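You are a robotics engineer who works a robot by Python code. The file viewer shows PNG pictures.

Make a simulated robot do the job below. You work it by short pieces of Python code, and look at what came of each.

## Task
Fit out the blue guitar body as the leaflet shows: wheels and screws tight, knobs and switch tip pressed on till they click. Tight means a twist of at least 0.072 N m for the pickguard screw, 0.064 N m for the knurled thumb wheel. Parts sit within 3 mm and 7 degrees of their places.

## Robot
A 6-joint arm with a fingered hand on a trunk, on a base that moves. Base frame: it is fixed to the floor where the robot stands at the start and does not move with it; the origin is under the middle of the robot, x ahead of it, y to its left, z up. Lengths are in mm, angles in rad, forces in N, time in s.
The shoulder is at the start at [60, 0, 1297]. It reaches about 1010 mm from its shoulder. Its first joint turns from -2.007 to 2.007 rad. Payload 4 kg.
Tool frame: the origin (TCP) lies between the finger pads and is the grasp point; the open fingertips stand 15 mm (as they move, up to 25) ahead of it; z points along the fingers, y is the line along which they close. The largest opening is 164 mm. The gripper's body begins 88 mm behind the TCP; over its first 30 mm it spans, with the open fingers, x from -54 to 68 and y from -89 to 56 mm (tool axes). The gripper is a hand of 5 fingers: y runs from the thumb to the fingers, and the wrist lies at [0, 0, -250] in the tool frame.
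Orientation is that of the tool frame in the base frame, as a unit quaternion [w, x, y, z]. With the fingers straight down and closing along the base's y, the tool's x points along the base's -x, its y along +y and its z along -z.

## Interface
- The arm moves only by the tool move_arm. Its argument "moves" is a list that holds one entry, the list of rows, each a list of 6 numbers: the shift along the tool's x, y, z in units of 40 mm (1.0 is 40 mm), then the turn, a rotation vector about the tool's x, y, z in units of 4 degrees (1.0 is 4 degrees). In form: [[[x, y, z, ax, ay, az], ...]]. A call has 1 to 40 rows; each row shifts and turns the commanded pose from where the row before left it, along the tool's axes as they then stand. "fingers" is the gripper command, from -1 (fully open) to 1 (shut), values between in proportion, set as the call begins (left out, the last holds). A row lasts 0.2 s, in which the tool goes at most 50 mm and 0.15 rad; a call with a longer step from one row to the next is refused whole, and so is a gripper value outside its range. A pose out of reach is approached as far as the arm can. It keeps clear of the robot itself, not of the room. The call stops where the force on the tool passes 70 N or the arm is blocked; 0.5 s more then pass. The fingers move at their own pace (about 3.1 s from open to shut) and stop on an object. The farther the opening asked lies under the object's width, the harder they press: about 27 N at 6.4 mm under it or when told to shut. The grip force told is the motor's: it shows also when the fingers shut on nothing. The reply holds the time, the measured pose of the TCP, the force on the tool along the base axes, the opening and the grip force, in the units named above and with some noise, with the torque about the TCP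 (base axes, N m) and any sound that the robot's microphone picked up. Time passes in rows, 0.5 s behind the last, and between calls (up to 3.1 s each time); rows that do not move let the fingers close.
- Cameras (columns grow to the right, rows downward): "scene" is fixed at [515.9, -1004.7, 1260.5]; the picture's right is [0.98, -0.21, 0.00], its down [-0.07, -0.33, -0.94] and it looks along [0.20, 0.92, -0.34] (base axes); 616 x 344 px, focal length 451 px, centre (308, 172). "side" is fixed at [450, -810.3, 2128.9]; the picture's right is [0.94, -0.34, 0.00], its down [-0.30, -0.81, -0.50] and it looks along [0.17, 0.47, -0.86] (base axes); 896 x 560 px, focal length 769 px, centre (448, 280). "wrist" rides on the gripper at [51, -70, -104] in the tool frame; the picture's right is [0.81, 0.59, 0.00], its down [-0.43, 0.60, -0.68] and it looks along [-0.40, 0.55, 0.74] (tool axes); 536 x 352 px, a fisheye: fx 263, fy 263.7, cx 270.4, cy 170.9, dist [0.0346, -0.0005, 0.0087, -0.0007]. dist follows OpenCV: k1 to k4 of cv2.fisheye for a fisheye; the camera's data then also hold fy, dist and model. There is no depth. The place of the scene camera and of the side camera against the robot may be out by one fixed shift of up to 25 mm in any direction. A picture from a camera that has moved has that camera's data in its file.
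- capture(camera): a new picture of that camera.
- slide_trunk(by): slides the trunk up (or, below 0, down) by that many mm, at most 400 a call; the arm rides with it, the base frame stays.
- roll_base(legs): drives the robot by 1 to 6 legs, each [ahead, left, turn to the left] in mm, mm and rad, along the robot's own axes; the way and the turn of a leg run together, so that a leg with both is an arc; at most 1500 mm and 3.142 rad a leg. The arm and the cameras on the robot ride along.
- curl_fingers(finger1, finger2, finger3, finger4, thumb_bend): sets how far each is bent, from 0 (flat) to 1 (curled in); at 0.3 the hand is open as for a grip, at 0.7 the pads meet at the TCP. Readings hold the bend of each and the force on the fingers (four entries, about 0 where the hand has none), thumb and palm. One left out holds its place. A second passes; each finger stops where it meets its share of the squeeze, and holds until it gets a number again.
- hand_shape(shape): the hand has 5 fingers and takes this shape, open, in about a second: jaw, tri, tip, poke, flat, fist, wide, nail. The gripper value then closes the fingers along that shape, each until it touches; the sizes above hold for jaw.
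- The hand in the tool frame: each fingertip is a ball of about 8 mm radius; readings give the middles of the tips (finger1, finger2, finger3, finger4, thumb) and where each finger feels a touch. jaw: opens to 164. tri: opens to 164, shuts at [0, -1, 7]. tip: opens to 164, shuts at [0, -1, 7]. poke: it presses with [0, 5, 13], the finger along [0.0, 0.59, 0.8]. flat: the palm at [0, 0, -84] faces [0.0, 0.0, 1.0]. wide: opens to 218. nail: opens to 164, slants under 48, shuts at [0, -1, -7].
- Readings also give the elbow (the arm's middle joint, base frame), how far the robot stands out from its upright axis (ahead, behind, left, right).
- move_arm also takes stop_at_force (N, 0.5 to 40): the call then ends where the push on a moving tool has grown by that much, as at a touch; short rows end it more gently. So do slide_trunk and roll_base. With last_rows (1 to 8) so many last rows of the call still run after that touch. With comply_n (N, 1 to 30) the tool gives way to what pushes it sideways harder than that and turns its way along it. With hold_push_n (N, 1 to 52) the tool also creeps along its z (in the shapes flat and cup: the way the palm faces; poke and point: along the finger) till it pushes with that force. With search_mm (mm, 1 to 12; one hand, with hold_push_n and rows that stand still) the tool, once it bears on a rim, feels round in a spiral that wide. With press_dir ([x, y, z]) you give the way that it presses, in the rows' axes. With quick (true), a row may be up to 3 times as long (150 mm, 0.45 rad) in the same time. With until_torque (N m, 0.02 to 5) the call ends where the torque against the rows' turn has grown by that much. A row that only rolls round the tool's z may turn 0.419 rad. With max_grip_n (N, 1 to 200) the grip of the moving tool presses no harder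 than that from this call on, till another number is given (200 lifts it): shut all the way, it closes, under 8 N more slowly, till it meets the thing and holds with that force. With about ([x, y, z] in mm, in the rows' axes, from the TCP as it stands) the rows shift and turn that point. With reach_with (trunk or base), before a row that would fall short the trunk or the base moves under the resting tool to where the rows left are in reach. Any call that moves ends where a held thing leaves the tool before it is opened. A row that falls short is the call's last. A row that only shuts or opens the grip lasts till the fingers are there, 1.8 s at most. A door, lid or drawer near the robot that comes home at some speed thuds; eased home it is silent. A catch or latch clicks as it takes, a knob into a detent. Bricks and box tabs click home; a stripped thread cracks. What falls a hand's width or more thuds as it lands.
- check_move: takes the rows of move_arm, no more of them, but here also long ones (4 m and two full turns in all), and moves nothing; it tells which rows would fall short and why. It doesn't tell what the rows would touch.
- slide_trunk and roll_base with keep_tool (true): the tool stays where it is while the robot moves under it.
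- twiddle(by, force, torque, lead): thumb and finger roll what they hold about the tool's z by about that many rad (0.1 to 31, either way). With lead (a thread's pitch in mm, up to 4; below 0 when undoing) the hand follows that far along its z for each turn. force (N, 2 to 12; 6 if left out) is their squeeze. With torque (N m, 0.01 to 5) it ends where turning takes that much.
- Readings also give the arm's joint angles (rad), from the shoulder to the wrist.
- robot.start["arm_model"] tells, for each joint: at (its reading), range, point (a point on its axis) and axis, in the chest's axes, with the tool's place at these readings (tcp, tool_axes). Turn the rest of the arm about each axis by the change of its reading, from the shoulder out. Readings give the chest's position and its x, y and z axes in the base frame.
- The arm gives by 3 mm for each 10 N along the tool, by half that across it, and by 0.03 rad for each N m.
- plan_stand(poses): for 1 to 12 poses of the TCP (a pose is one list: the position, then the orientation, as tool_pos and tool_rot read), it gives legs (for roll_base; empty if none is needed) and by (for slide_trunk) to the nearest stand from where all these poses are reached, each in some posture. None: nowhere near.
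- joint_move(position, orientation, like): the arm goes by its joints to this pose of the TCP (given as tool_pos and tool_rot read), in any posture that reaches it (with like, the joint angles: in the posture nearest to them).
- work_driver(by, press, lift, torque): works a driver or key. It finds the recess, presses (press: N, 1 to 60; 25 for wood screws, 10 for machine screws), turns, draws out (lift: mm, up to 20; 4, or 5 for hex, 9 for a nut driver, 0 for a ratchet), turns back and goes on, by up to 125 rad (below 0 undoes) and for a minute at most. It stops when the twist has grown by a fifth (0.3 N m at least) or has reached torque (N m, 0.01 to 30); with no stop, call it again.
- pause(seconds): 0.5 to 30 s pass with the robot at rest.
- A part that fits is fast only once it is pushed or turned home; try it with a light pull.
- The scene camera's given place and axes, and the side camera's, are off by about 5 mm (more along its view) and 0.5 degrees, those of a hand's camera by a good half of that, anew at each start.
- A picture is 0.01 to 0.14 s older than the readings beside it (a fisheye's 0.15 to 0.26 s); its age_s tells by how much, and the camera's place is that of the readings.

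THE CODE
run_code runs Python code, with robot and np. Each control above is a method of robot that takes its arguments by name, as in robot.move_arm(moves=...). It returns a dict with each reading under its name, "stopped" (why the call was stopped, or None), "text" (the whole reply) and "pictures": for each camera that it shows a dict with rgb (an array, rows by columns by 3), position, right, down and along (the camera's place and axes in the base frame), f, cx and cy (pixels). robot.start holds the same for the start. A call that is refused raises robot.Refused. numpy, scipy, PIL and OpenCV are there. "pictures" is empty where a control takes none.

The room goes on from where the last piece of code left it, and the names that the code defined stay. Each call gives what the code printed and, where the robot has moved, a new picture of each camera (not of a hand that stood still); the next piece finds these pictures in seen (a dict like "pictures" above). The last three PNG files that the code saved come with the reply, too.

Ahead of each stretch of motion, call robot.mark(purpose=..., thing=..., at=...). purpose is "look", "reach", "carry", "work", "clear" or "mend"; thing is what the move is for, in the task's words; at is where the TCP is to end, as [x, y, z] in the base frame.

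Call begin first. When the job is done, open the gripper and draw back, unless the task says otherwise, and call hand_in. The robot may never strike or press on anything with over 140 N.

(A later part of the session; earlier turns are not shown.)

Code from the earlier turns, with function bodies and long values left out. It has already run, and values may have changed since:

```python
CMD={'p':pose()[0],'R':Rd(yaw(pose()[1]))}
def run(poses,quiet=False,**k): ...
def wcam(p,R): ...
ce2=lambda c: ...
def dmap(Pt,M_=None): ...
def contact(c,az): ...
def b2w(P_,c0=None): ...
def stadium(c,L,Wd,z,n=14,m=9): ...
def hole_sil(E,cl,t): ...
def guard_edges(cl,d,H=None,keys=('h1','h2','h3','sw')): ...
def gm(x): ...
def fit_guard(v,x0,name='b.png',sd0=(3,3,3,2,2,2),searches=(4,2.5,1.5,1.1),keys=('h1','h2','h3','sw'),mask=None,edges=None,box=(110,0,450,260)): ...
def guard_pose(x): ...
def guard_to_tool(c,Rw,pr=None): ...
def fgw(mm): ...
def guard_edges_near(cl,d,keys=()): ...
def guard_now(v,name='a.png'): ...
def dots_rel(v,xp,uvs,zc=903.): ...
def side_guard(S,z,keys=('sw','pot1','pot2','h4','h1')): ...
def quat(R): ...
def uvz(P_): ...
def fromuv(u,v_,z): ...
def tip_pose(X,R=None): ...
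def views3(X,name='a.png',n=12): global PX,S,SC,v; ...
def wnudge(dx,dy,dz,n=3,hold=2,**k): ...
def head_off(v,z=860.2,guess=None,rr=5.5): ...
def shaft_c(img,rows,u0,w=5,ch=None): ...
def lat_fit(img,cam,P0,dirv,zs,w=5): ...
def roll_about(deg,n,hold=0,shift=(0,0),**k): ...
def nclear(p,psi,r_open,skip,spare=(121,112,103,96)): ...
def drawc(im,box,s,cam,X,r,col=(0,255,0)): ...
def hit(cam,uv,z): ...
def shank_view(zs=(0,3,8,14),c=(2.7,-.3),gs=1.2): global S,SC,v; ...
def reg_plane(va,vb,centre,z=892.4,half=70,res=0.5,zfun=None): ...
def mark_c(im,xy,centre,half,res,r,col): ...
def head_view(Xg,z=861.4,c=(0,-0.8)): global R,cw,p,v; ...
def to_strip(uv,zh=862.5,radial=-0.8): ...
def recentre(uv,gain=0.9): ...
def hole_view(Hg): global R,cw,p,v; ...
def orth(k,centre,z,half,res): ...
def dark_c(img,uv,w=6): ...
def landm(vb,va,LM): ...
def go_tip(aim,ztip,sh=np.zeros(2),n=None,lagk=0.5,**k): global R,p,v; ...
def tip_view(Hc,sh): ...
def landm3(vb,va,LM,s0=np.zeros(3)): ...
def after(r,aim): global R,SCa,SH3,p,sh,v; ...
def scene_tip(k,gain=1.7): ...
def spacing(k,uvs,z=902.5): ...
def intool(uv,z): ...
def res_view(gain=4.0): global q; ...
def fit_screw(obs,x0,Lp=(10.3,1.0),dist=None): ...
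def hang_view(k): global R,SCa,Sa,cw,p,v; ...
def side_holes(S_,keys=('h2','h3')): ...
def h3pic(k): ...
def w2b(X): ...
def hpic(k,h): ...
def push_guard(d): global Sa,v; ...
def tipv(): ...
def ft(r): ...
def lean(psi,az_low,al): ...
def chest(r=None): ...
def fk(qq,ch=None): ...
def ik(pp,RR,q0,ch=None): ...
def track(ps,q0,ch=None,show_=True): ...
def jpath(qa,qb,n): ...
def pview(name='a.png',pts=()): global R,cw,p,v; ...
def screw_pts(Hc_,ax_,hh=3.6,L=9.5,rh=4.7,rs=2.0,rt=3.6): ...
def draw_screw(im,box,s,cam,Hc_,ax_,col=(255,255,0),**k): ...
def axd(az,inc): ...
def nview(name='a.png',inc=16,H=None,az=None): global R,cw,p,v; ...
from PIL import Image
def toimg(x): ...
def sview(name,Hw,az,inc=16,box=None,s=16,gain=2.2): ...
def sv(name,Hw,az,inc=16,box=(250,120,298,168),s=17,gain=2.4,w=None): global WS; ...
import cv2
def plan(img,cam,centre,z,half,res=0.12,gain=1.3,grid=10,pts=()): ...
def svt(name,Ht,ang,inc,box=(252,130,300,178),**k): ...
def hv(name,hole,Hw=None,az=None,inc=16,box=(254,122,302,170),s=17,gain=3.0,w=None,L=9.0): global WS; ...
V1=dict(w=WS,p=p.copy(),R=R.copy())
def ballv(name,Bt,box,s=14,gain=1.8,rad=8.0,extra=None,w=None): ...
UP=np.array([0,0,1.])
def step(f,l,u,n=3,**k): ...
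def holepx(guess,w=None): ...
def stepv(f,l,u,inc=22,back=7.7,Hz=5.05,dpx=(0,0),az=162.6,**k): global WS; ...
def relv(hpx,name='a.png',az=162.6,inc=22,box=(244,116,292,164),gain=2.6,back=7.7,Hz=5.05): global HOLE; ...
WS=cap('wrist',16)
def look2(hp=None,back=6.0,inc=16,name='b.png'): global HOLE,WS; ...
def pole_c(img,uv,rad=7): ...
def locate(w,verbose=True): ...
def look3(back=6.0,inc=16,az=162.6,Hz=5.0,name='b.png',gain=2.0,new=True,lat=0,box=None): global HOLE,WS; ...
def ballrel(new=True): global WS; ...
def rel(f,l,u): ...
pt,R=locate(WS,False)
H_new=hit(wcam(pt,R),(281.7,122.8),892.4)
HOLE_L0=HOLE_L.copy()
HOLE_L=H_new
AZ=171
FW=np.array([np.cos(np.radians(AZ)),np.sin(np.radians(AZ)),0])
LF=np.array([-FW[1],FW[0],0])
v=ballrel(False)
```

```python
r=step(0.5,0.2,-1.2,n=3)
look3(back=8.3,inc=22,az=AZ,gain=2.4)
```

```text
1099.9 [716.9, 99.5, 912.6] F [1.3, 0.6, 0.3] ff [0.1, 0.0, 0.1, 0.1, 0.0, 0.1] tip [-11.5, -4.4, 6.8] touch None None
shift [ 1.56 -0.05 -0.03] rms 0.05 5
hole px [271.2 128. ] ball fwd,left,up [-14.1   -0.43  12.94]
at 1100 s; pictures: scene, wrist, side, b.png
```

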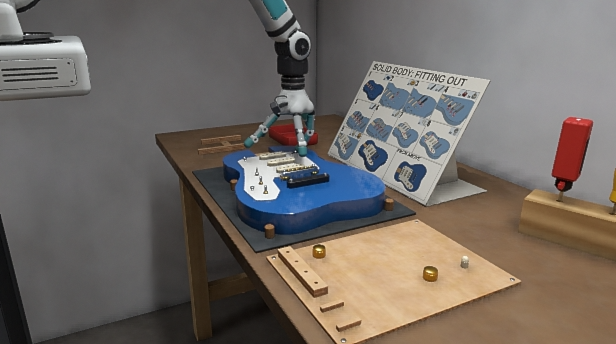

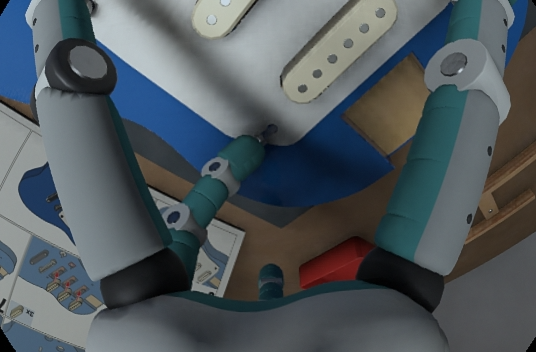

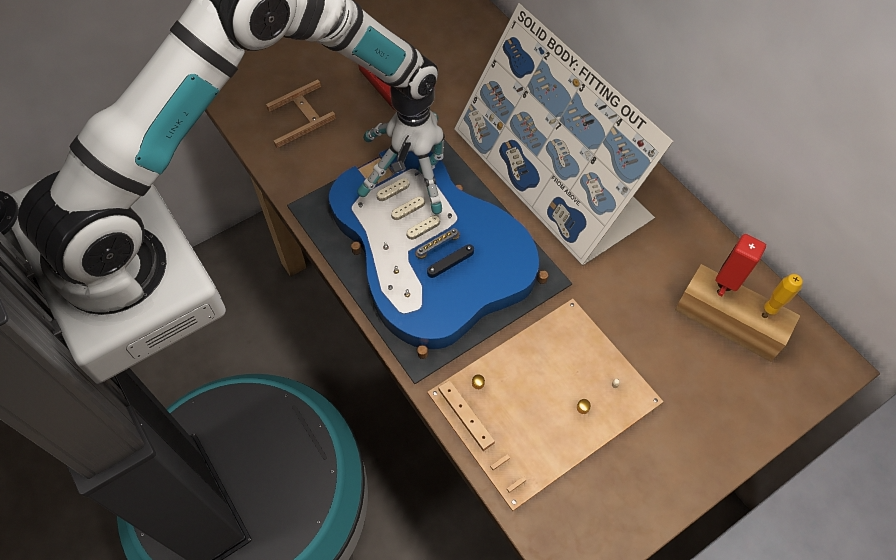

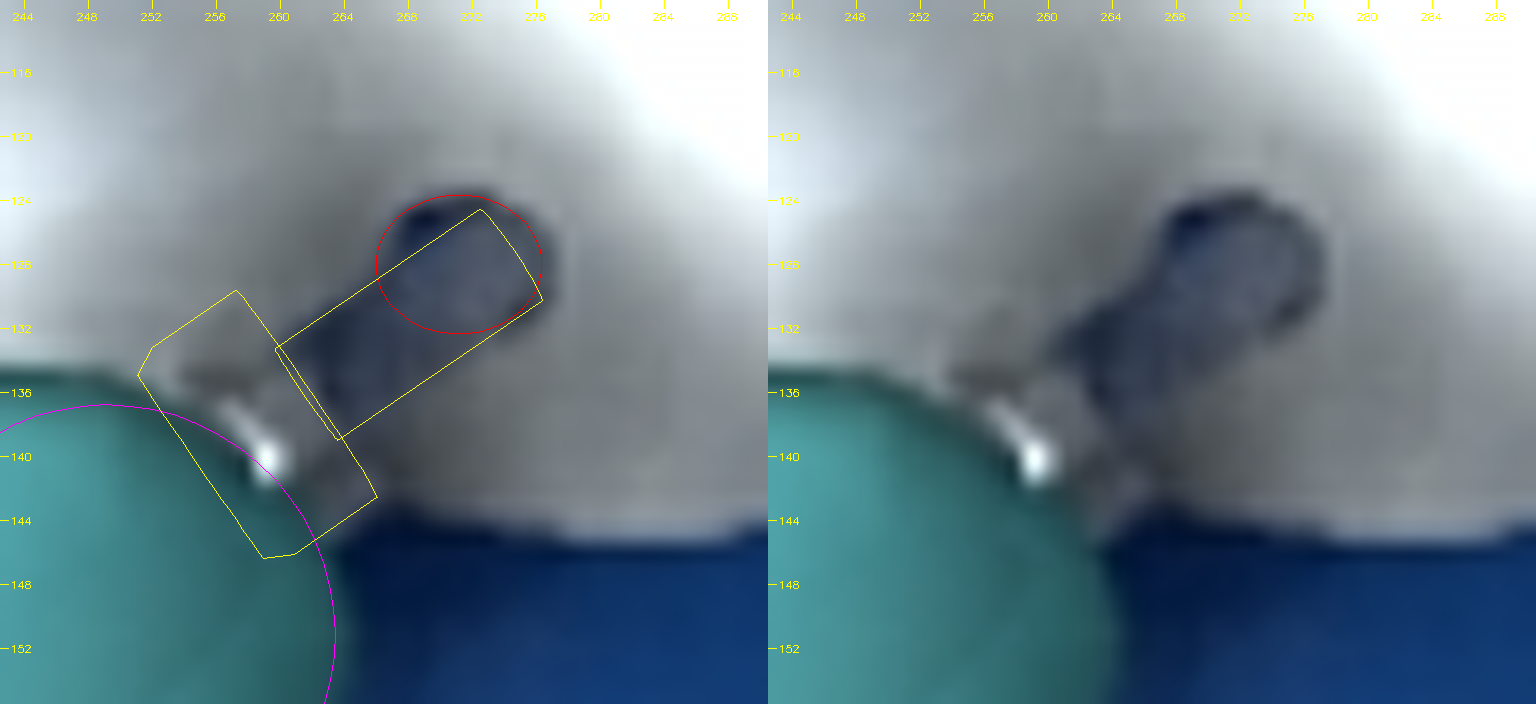

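```python
r=step(0.9,0.2,0.9,n=3)
look3(back=8.3,inc=22,az=AZ,gain=2.4)
```

```text
1100.5 [715.8, 99.4, 913.8] F [-0.4, 0.1, -0.3] ff [0.0, 0.0, 0.1, 0.1, 0.0, 0.0] tip [-11.5, -4.4, 6.8] touch None None
shift [ 2.69  0.52 -0.17] rms 0.07 5
hole px [270.8 126.4] ball fwd,left,up [-14.08  -0.9   14.03]
at 1101 s; pictures: scene, wrist, side, b.png
```

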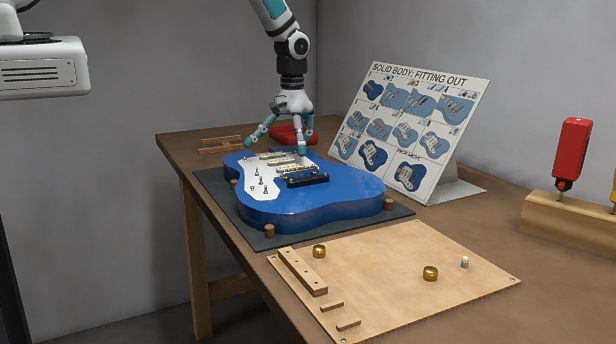

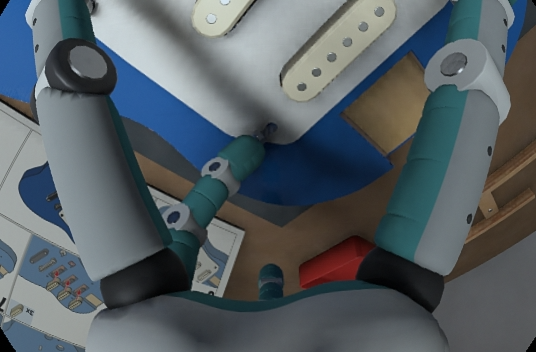

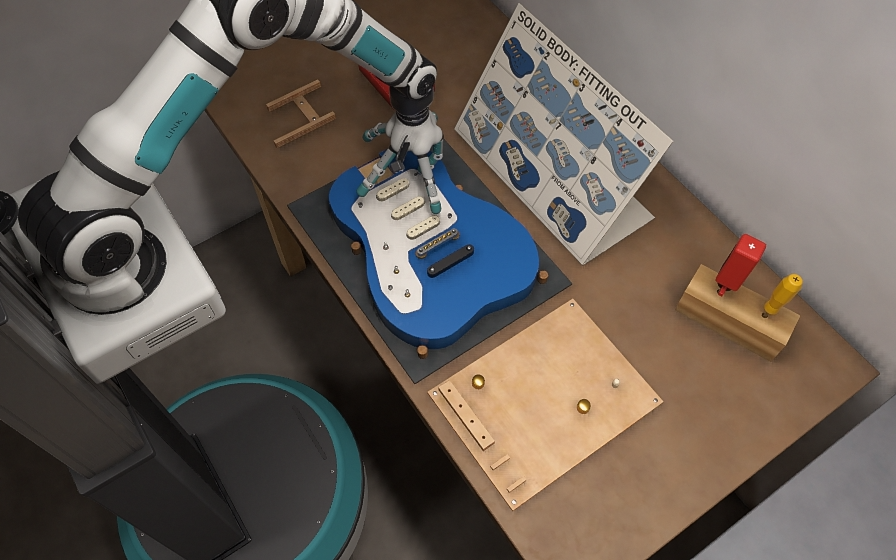

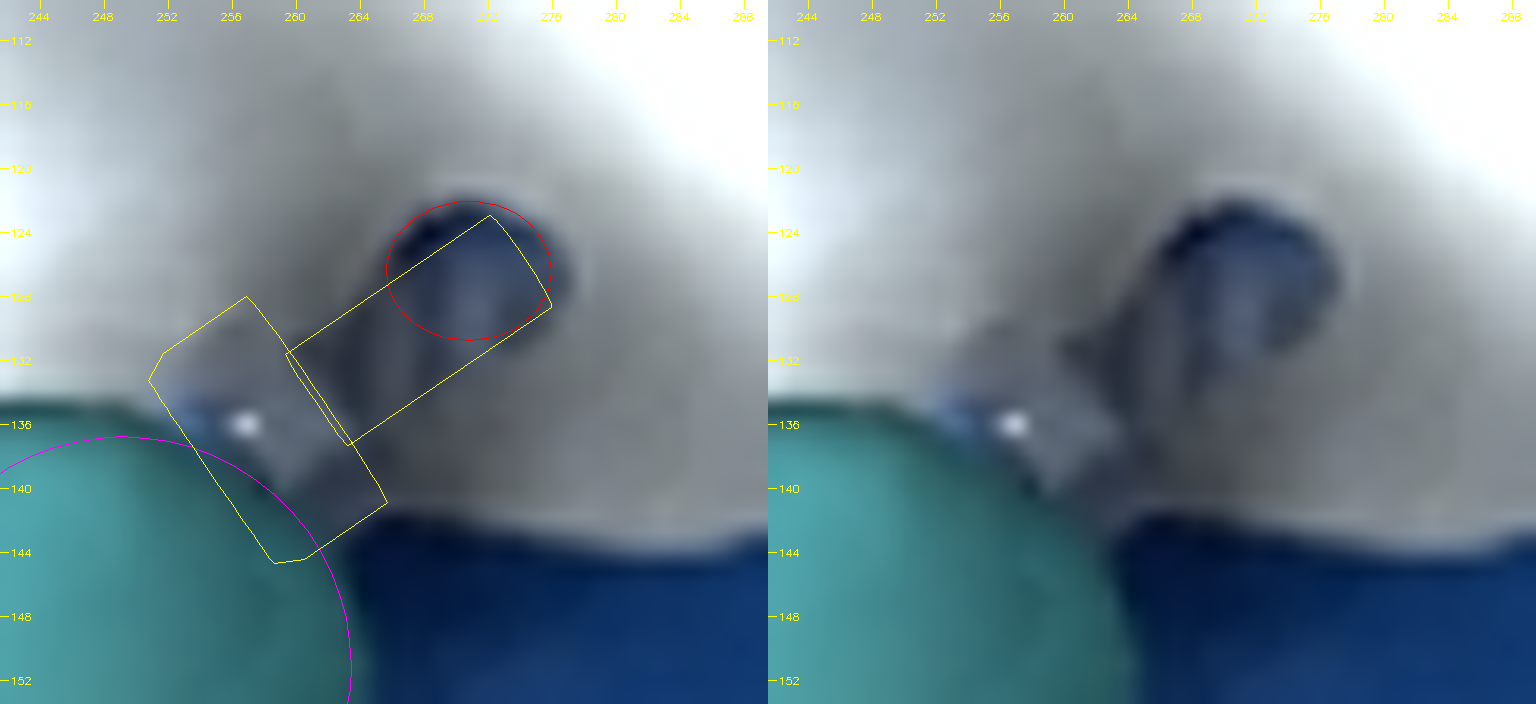

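```python
r=step(1.2,0.6,0.3,n=3)
look3(back=8.1,inc=24,az=AZ,gain=2.4)
```

```text
1101.3 [715.2, 99.4, 915.0] F [0.0, 0.4, 0.4] ff [0.0, 0.1, 0.0, 0.1, 0.0, 0.0] tip [-11.5, -4.4, 6.8] touch None None
shift [ 1.96 -0.27 -0.75] rms 0.13 5
hole px [269.8 127.9] ball fwd,left,up [-12.89   0.1   14.64]
at 1101 s; pictures: scene, wrist, side, b.png
```

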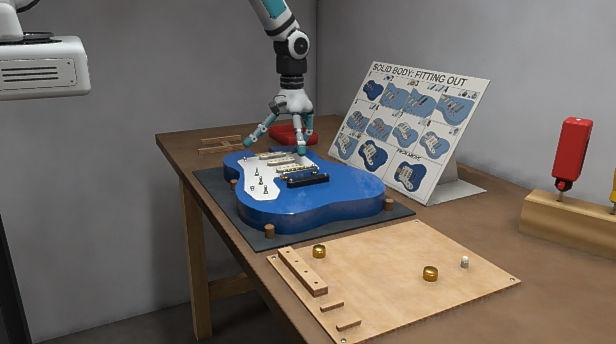

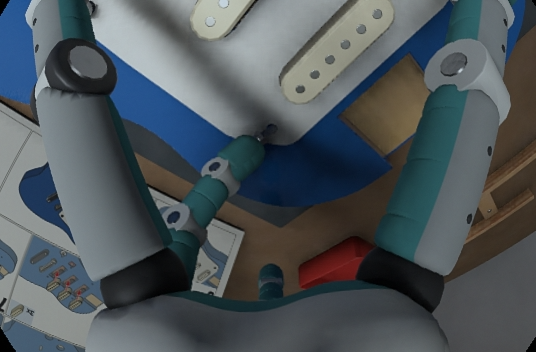

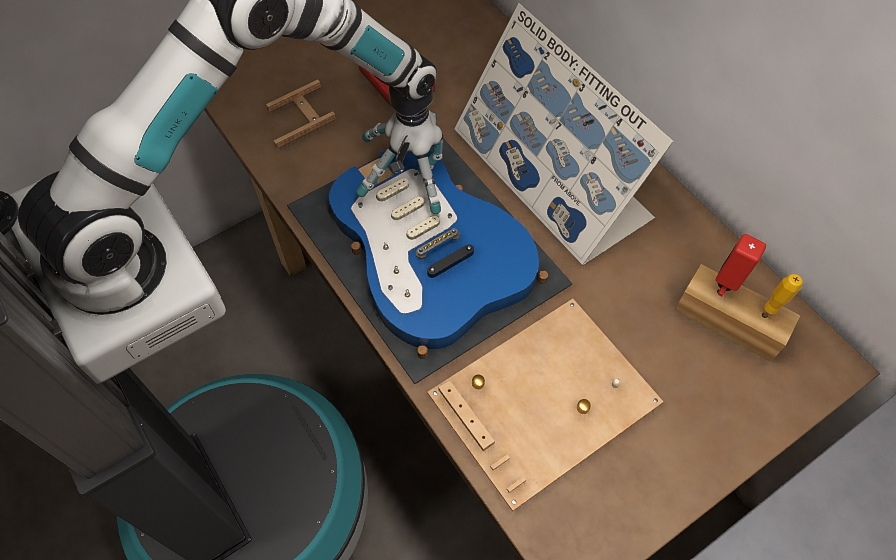

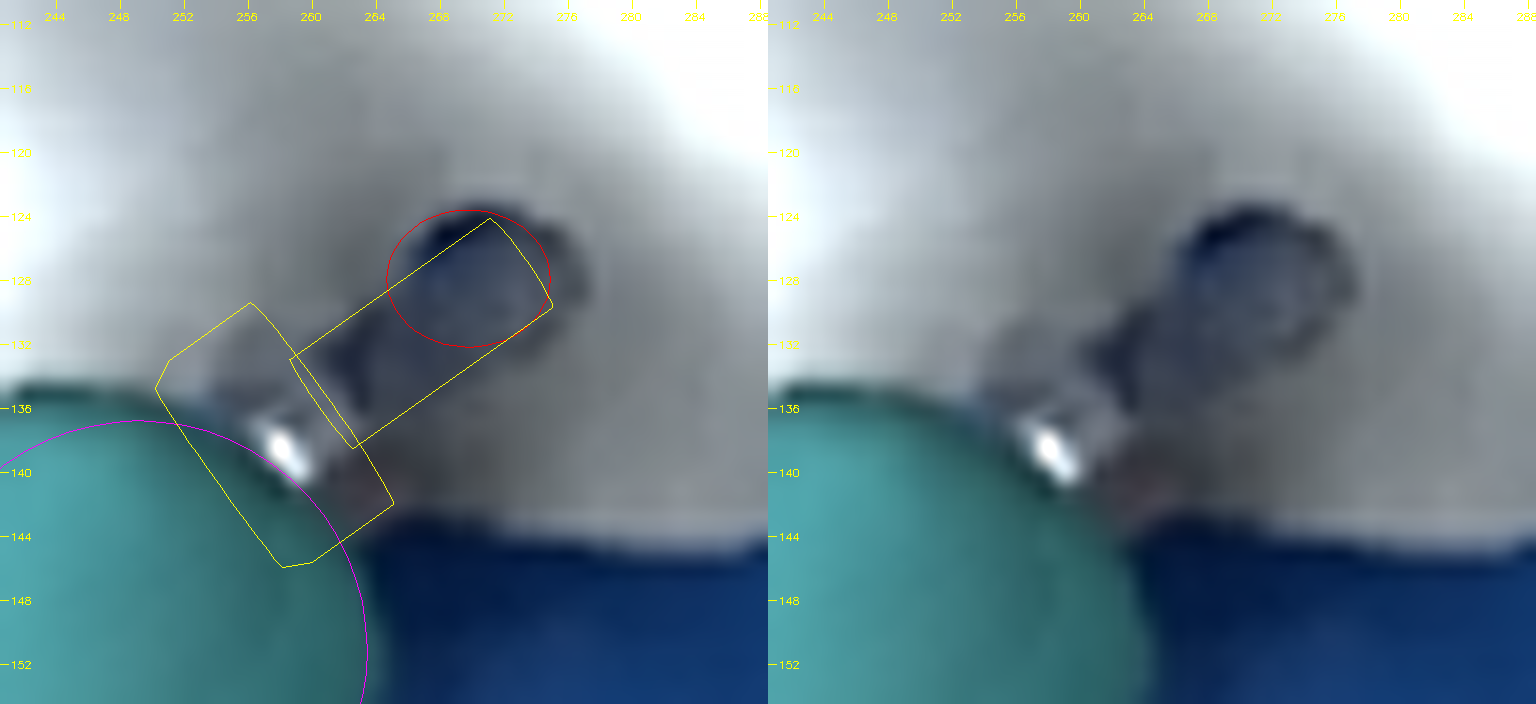

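```python
pt,R=locate(WS)
A=plan(V1['w']['f32'],wcam(V1['p'],V1['R']),(700,85),892.4,45,res=0.11,gain=1.1)
B_=plan(WS['f32'],wcam(pt,R),(700,85),892.4,45,res=0.11,gain=1.1)
ga=cv2.cvtColor(A,cv2.COLOR_RGB2GRAY); gb=cv2.cvtColor(B_,cv2.COLOR_RGB2GRAY)
Image.fromarray(np.hstack([np.dstack([ga,gb,gb]),B_])).save('a.png')
```

```text
shift [ 1.96 -0.27 -0.75] rms 0.13 5
at 1101 s; pictures: a.png
```

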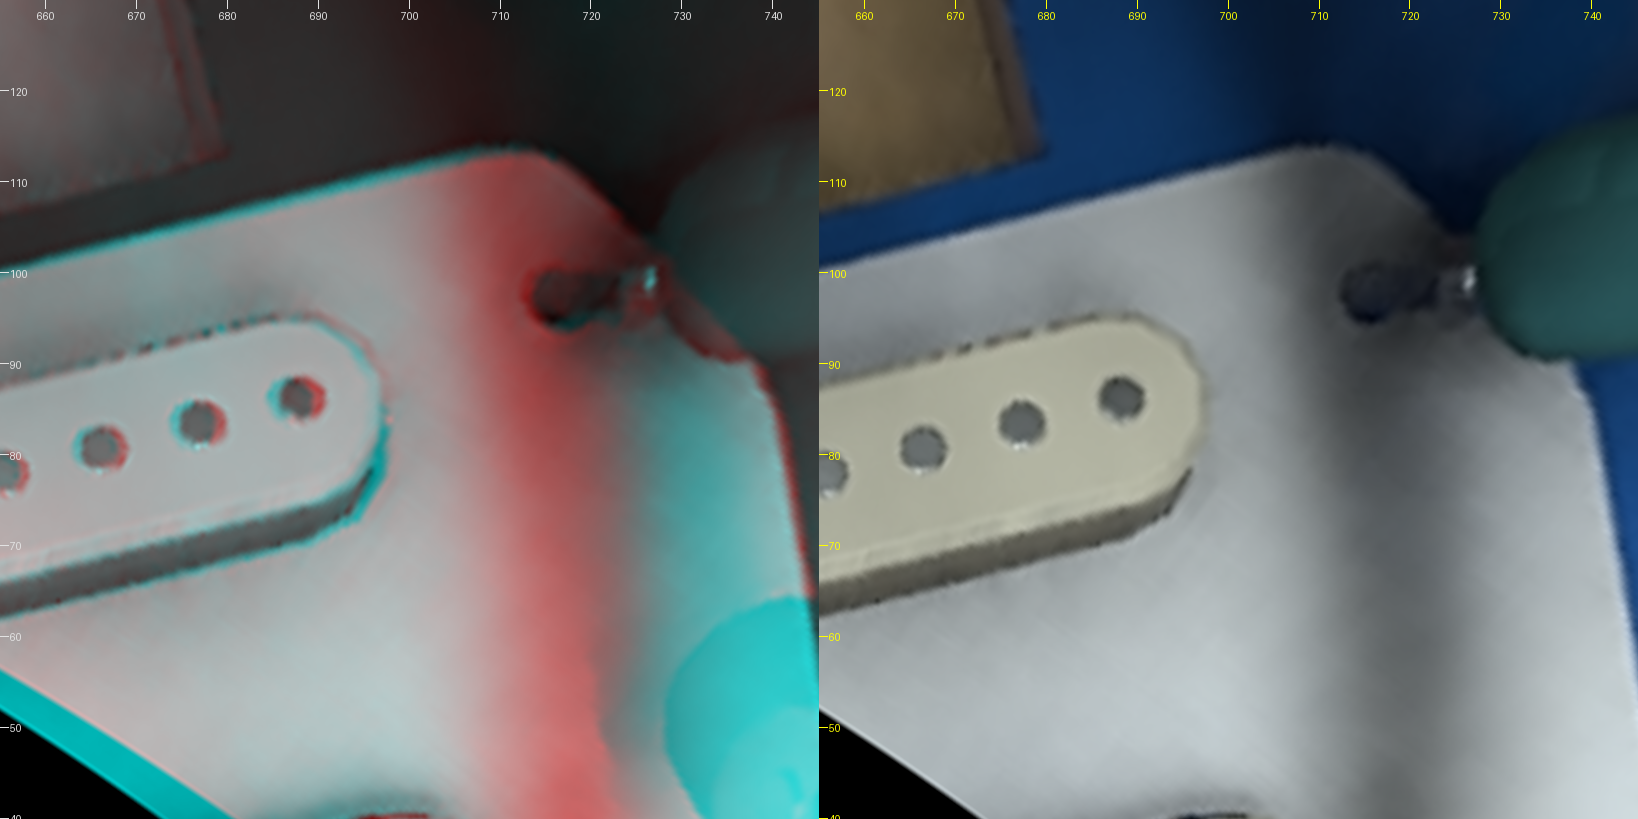

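```python
HOLE_L=hit(wcam(pt,R),(271.5,127.9),892.4); print(HOLE_L-HOLE_L0)
look3(back=8.3,inc=22,az=AZ,gain=2.8,new=False,name='a.png')
look3(back=7.7,inc=30,az=AZ-3,Hz=5.6,gain=2.8,new=False,name='b.png')
```

```text
[-1.41  0.9   0.  ]
shift [ 1.96 -0.27 -0.75] rms 0.13 5
hole px [271.5 127.9] ball fwd,left,up [-13.81   0.55  14.64]
shift [ 1.96 -0.27 -0.75] rms 0.13 5
hole px [271.5 127.9] ball fwd,left,up [-13.81   0.55  14.64]
at 1101 s; pictures: a.png, b.png
```

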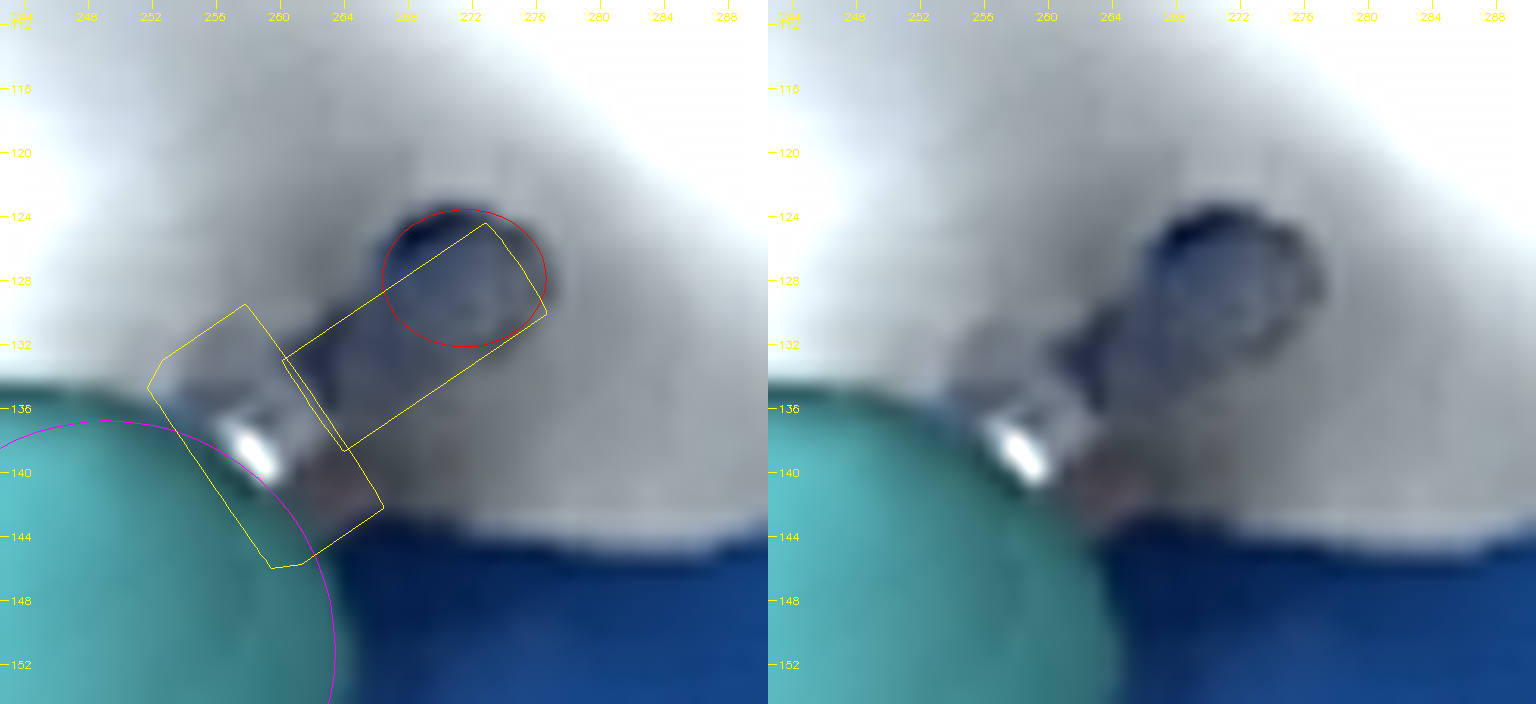

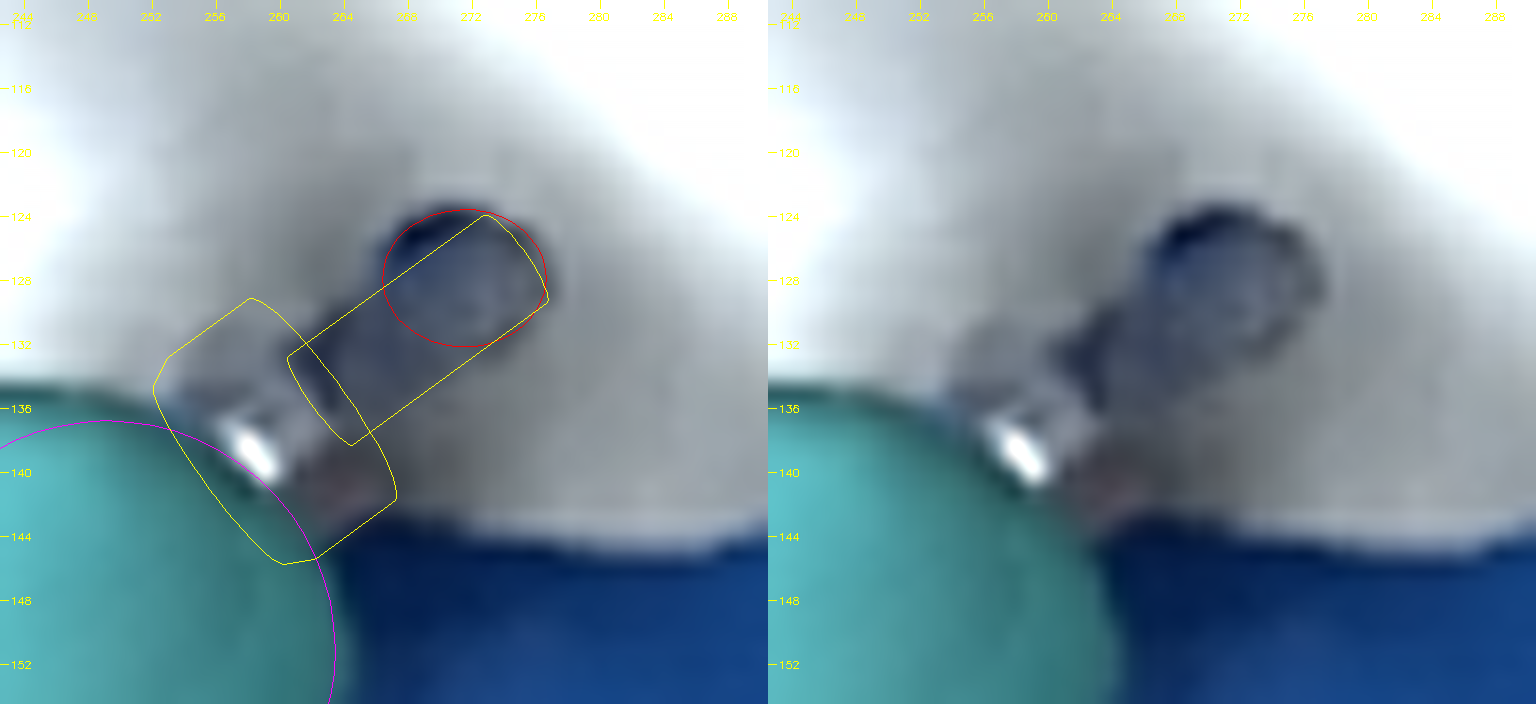

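```python
r=step(1.4,-0.2,1.3,n=4)
look3(back=7.2,inc=34,az=AZ,Hz=6.2,gain=2.6)
```

```text
1102.3 [713.9, 99.9, 916.1] F [0.3, 0.3, -1.1] ff [0.0, 0.0, 0.0, 0.1, 0.0, 0.0] tip [-11.3, -3.9, 6.1] touch None None
shift [ 1.19 -0.38 -1.05] rms 0.18 5
hole px [268.3 128.5] ball fwd,left,up [-11.7    0.48  15.44]
at 1102 s; pictures: scene, wrist, side, b.png
```

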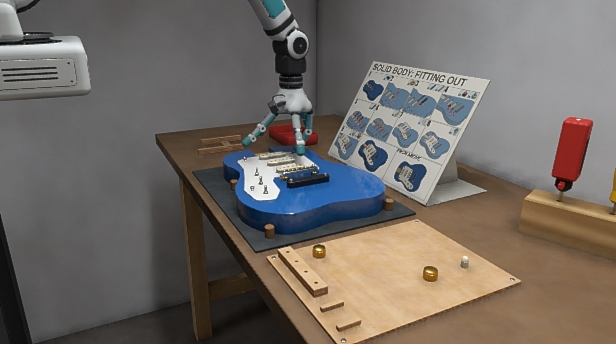

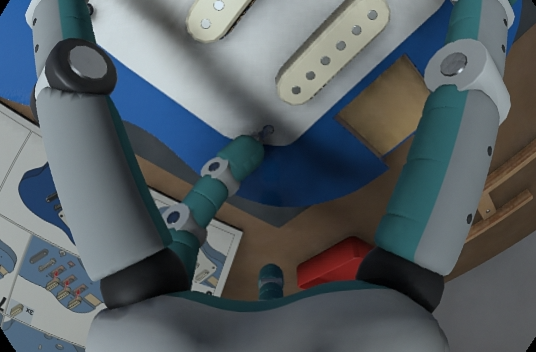

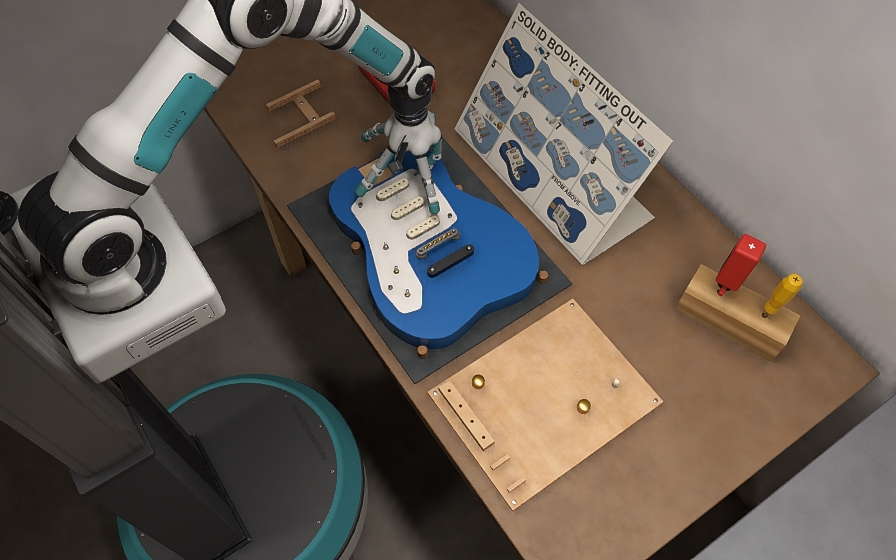

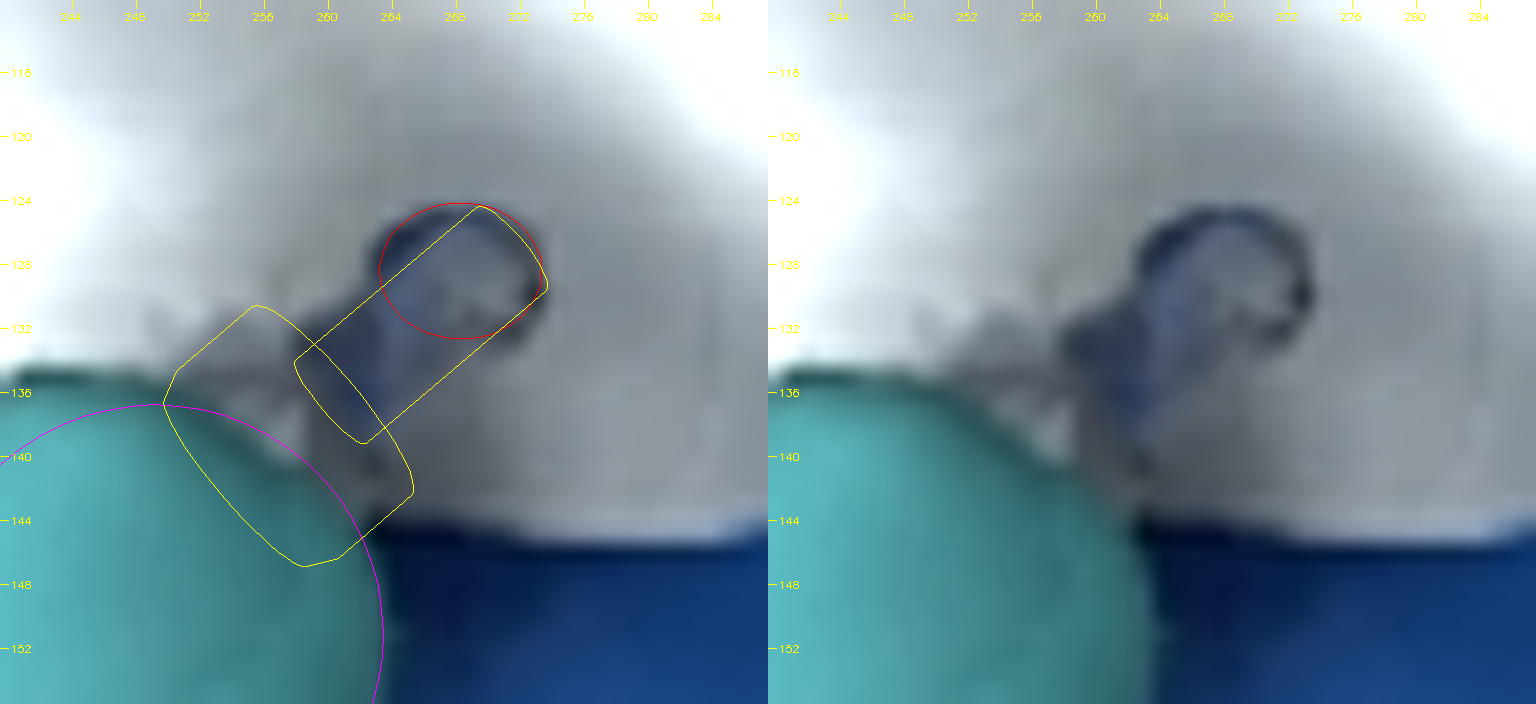

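```python
W_prev=WS
r=step(1.3,-0.2,-0.3,n=4)
look3(back=7.2,inc=34,az=AZ,Hz=6.2,gain=2.6)
```

```text
1103.2 [712.8, 99.5, 914.5] F [1.0, -0.9, 0.9] ff [0.0, 0.0, 0.0, 0.8, 0.1, 0.1] tip [-12.9, -4.1, 6.4] touch [None, None, None, [-10.4, -3.0, 15.5], None] None
shift [ 1.35  0.04 -0.13] rms 0.09 5
hole px [267.  129.9] ball fwd,left,up [-10.77   0.61  14.77]
at 1104 s; pictures: scene, wrist, side, b.png
```

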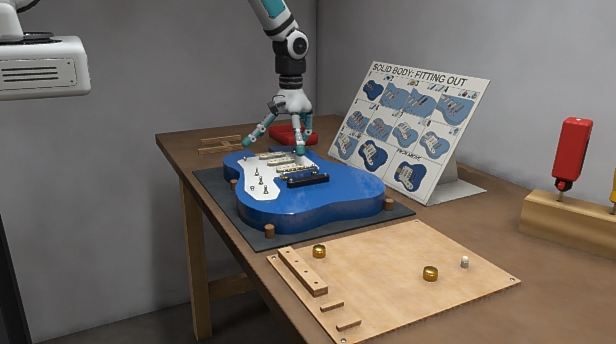

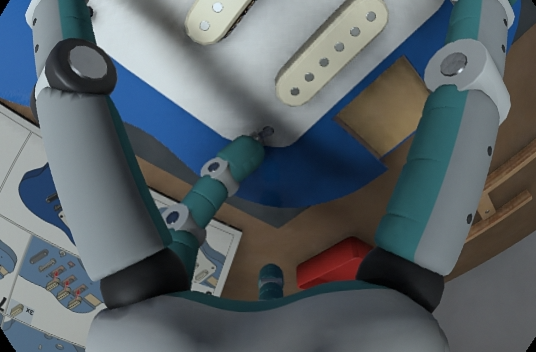

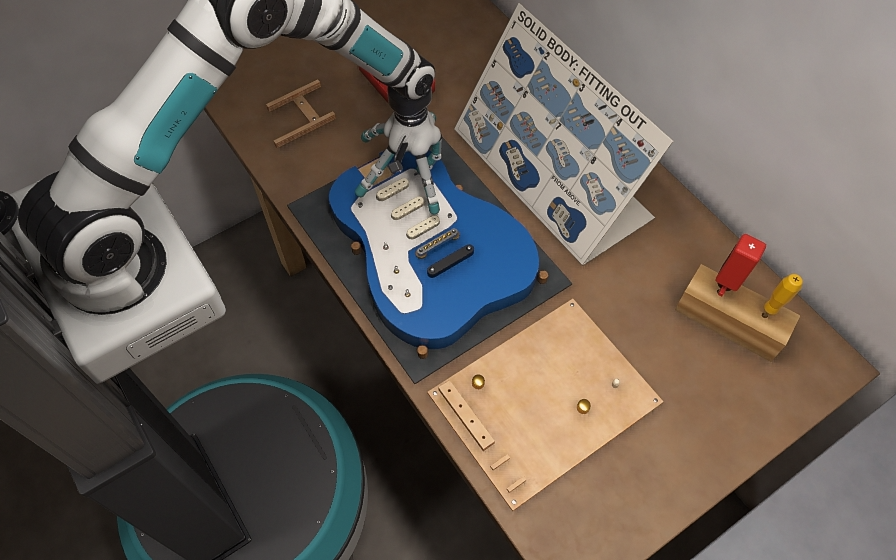

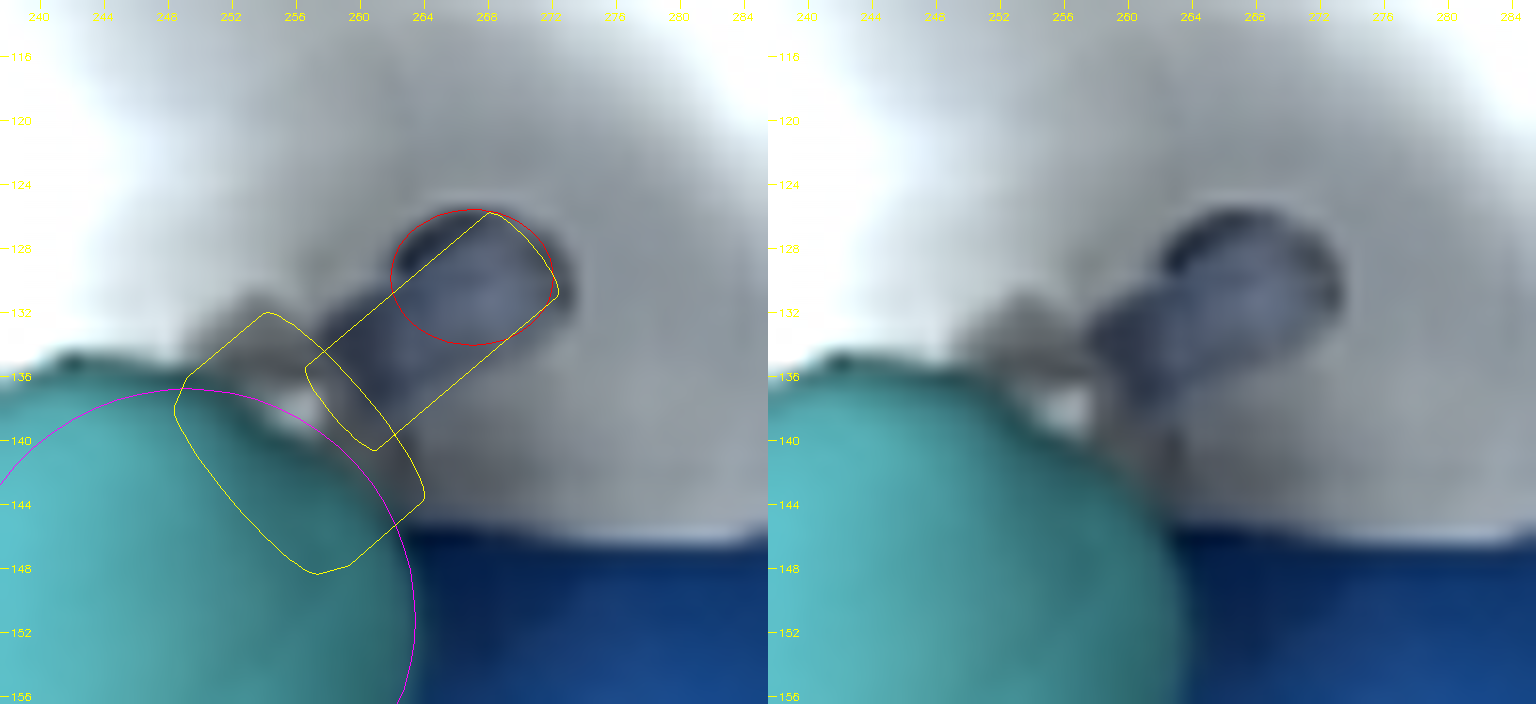

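```python
W_prev=WS
r=step(1.0,-0.2,1.9,n=5)
look3(back=7.2,inc=34,az=AZ,Hz=6.2,gain=2.6)
```

```text
1105.2 [710.6, 99.6, 916.9] F [0.7, 0.3, 0.3] ff [0.0, 0.0, 0.1, 0.0, 0.1, 0.0] tip [-11.9, -3.3, 7.1] touch None None
shift [ 2.18 -0.37 -0.31] rms 0.08 5
hole px [265.4 129.3] ball fwd,left,up [-9.45  1.13 16.96]
at 1105 s; pictures: scene, wrist, side, b.png
```

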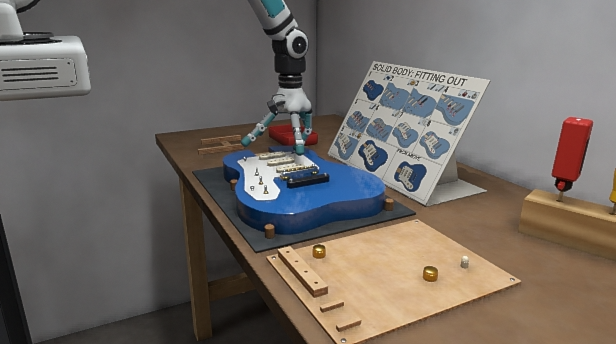

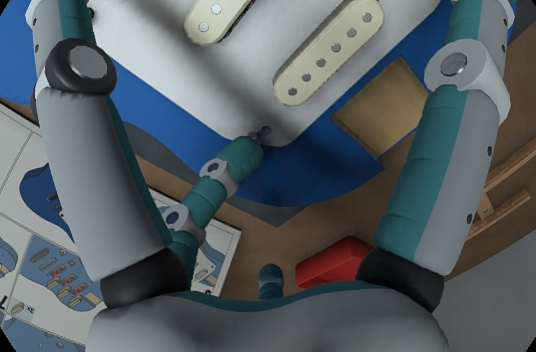

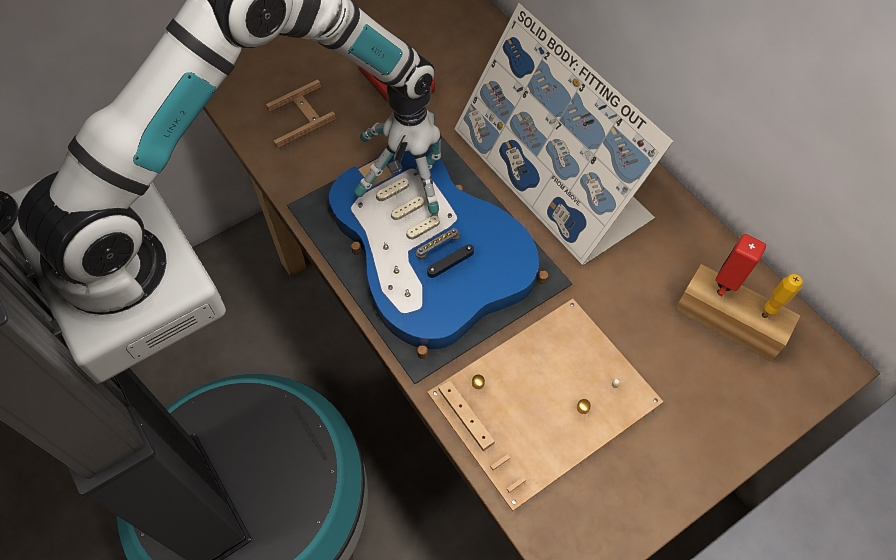

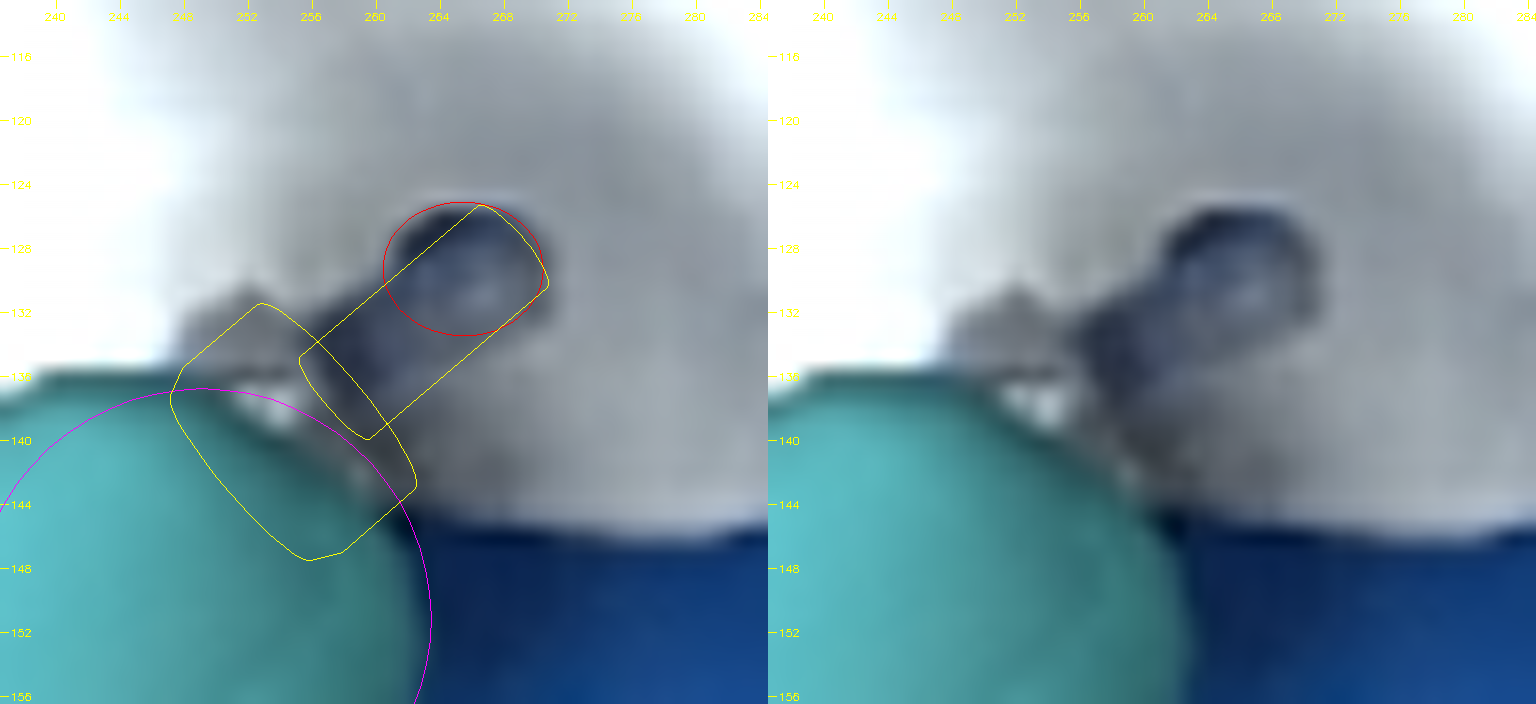

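```python
def seq(steps,**k):
    q_=CMD['p'].copy(); ps=[]
    for f,l,u in steps:
        q_=q_+f*FW+l*LF+u*UP; ps.append((q_.copy(),CMD['R']))
    r=run(ps,quiet=True,**k)
    print(r['t'],r['tool_pos'],'F',r['wrist_force'],'ff',r['finger forces'],'tip',r['fingertips'][3],'touch',r.get('touch'),r['stopped'])
    return r
W_prev=WS
r=seq([(0.45,-0.2,-0.15)]*3+[(0.45,-0.05,0.3)]*5)
look3(back=7.2,inc=34,az=AZ,Hz=6.2,gain=2.6)
```

```text
1107.2 [708.1, 101.4, 918.0] F [1.5, -0.6, 2.7] ff [0.1, 0.0, 0.1, 2.8, 0.1, 0.1] tip [-10.9, -3.3, 7.4] touch [None, None, None, [-11.2, -1.8, 16.3], None] None
shift [ 2.39  0.36 -0.18] rms 0.07 5
hole px [260.  127.2] ball fwd,left,up [-6.81 -1.01 18.21]
at 1109 s; pictures: scene, wrist, side, b.png
```

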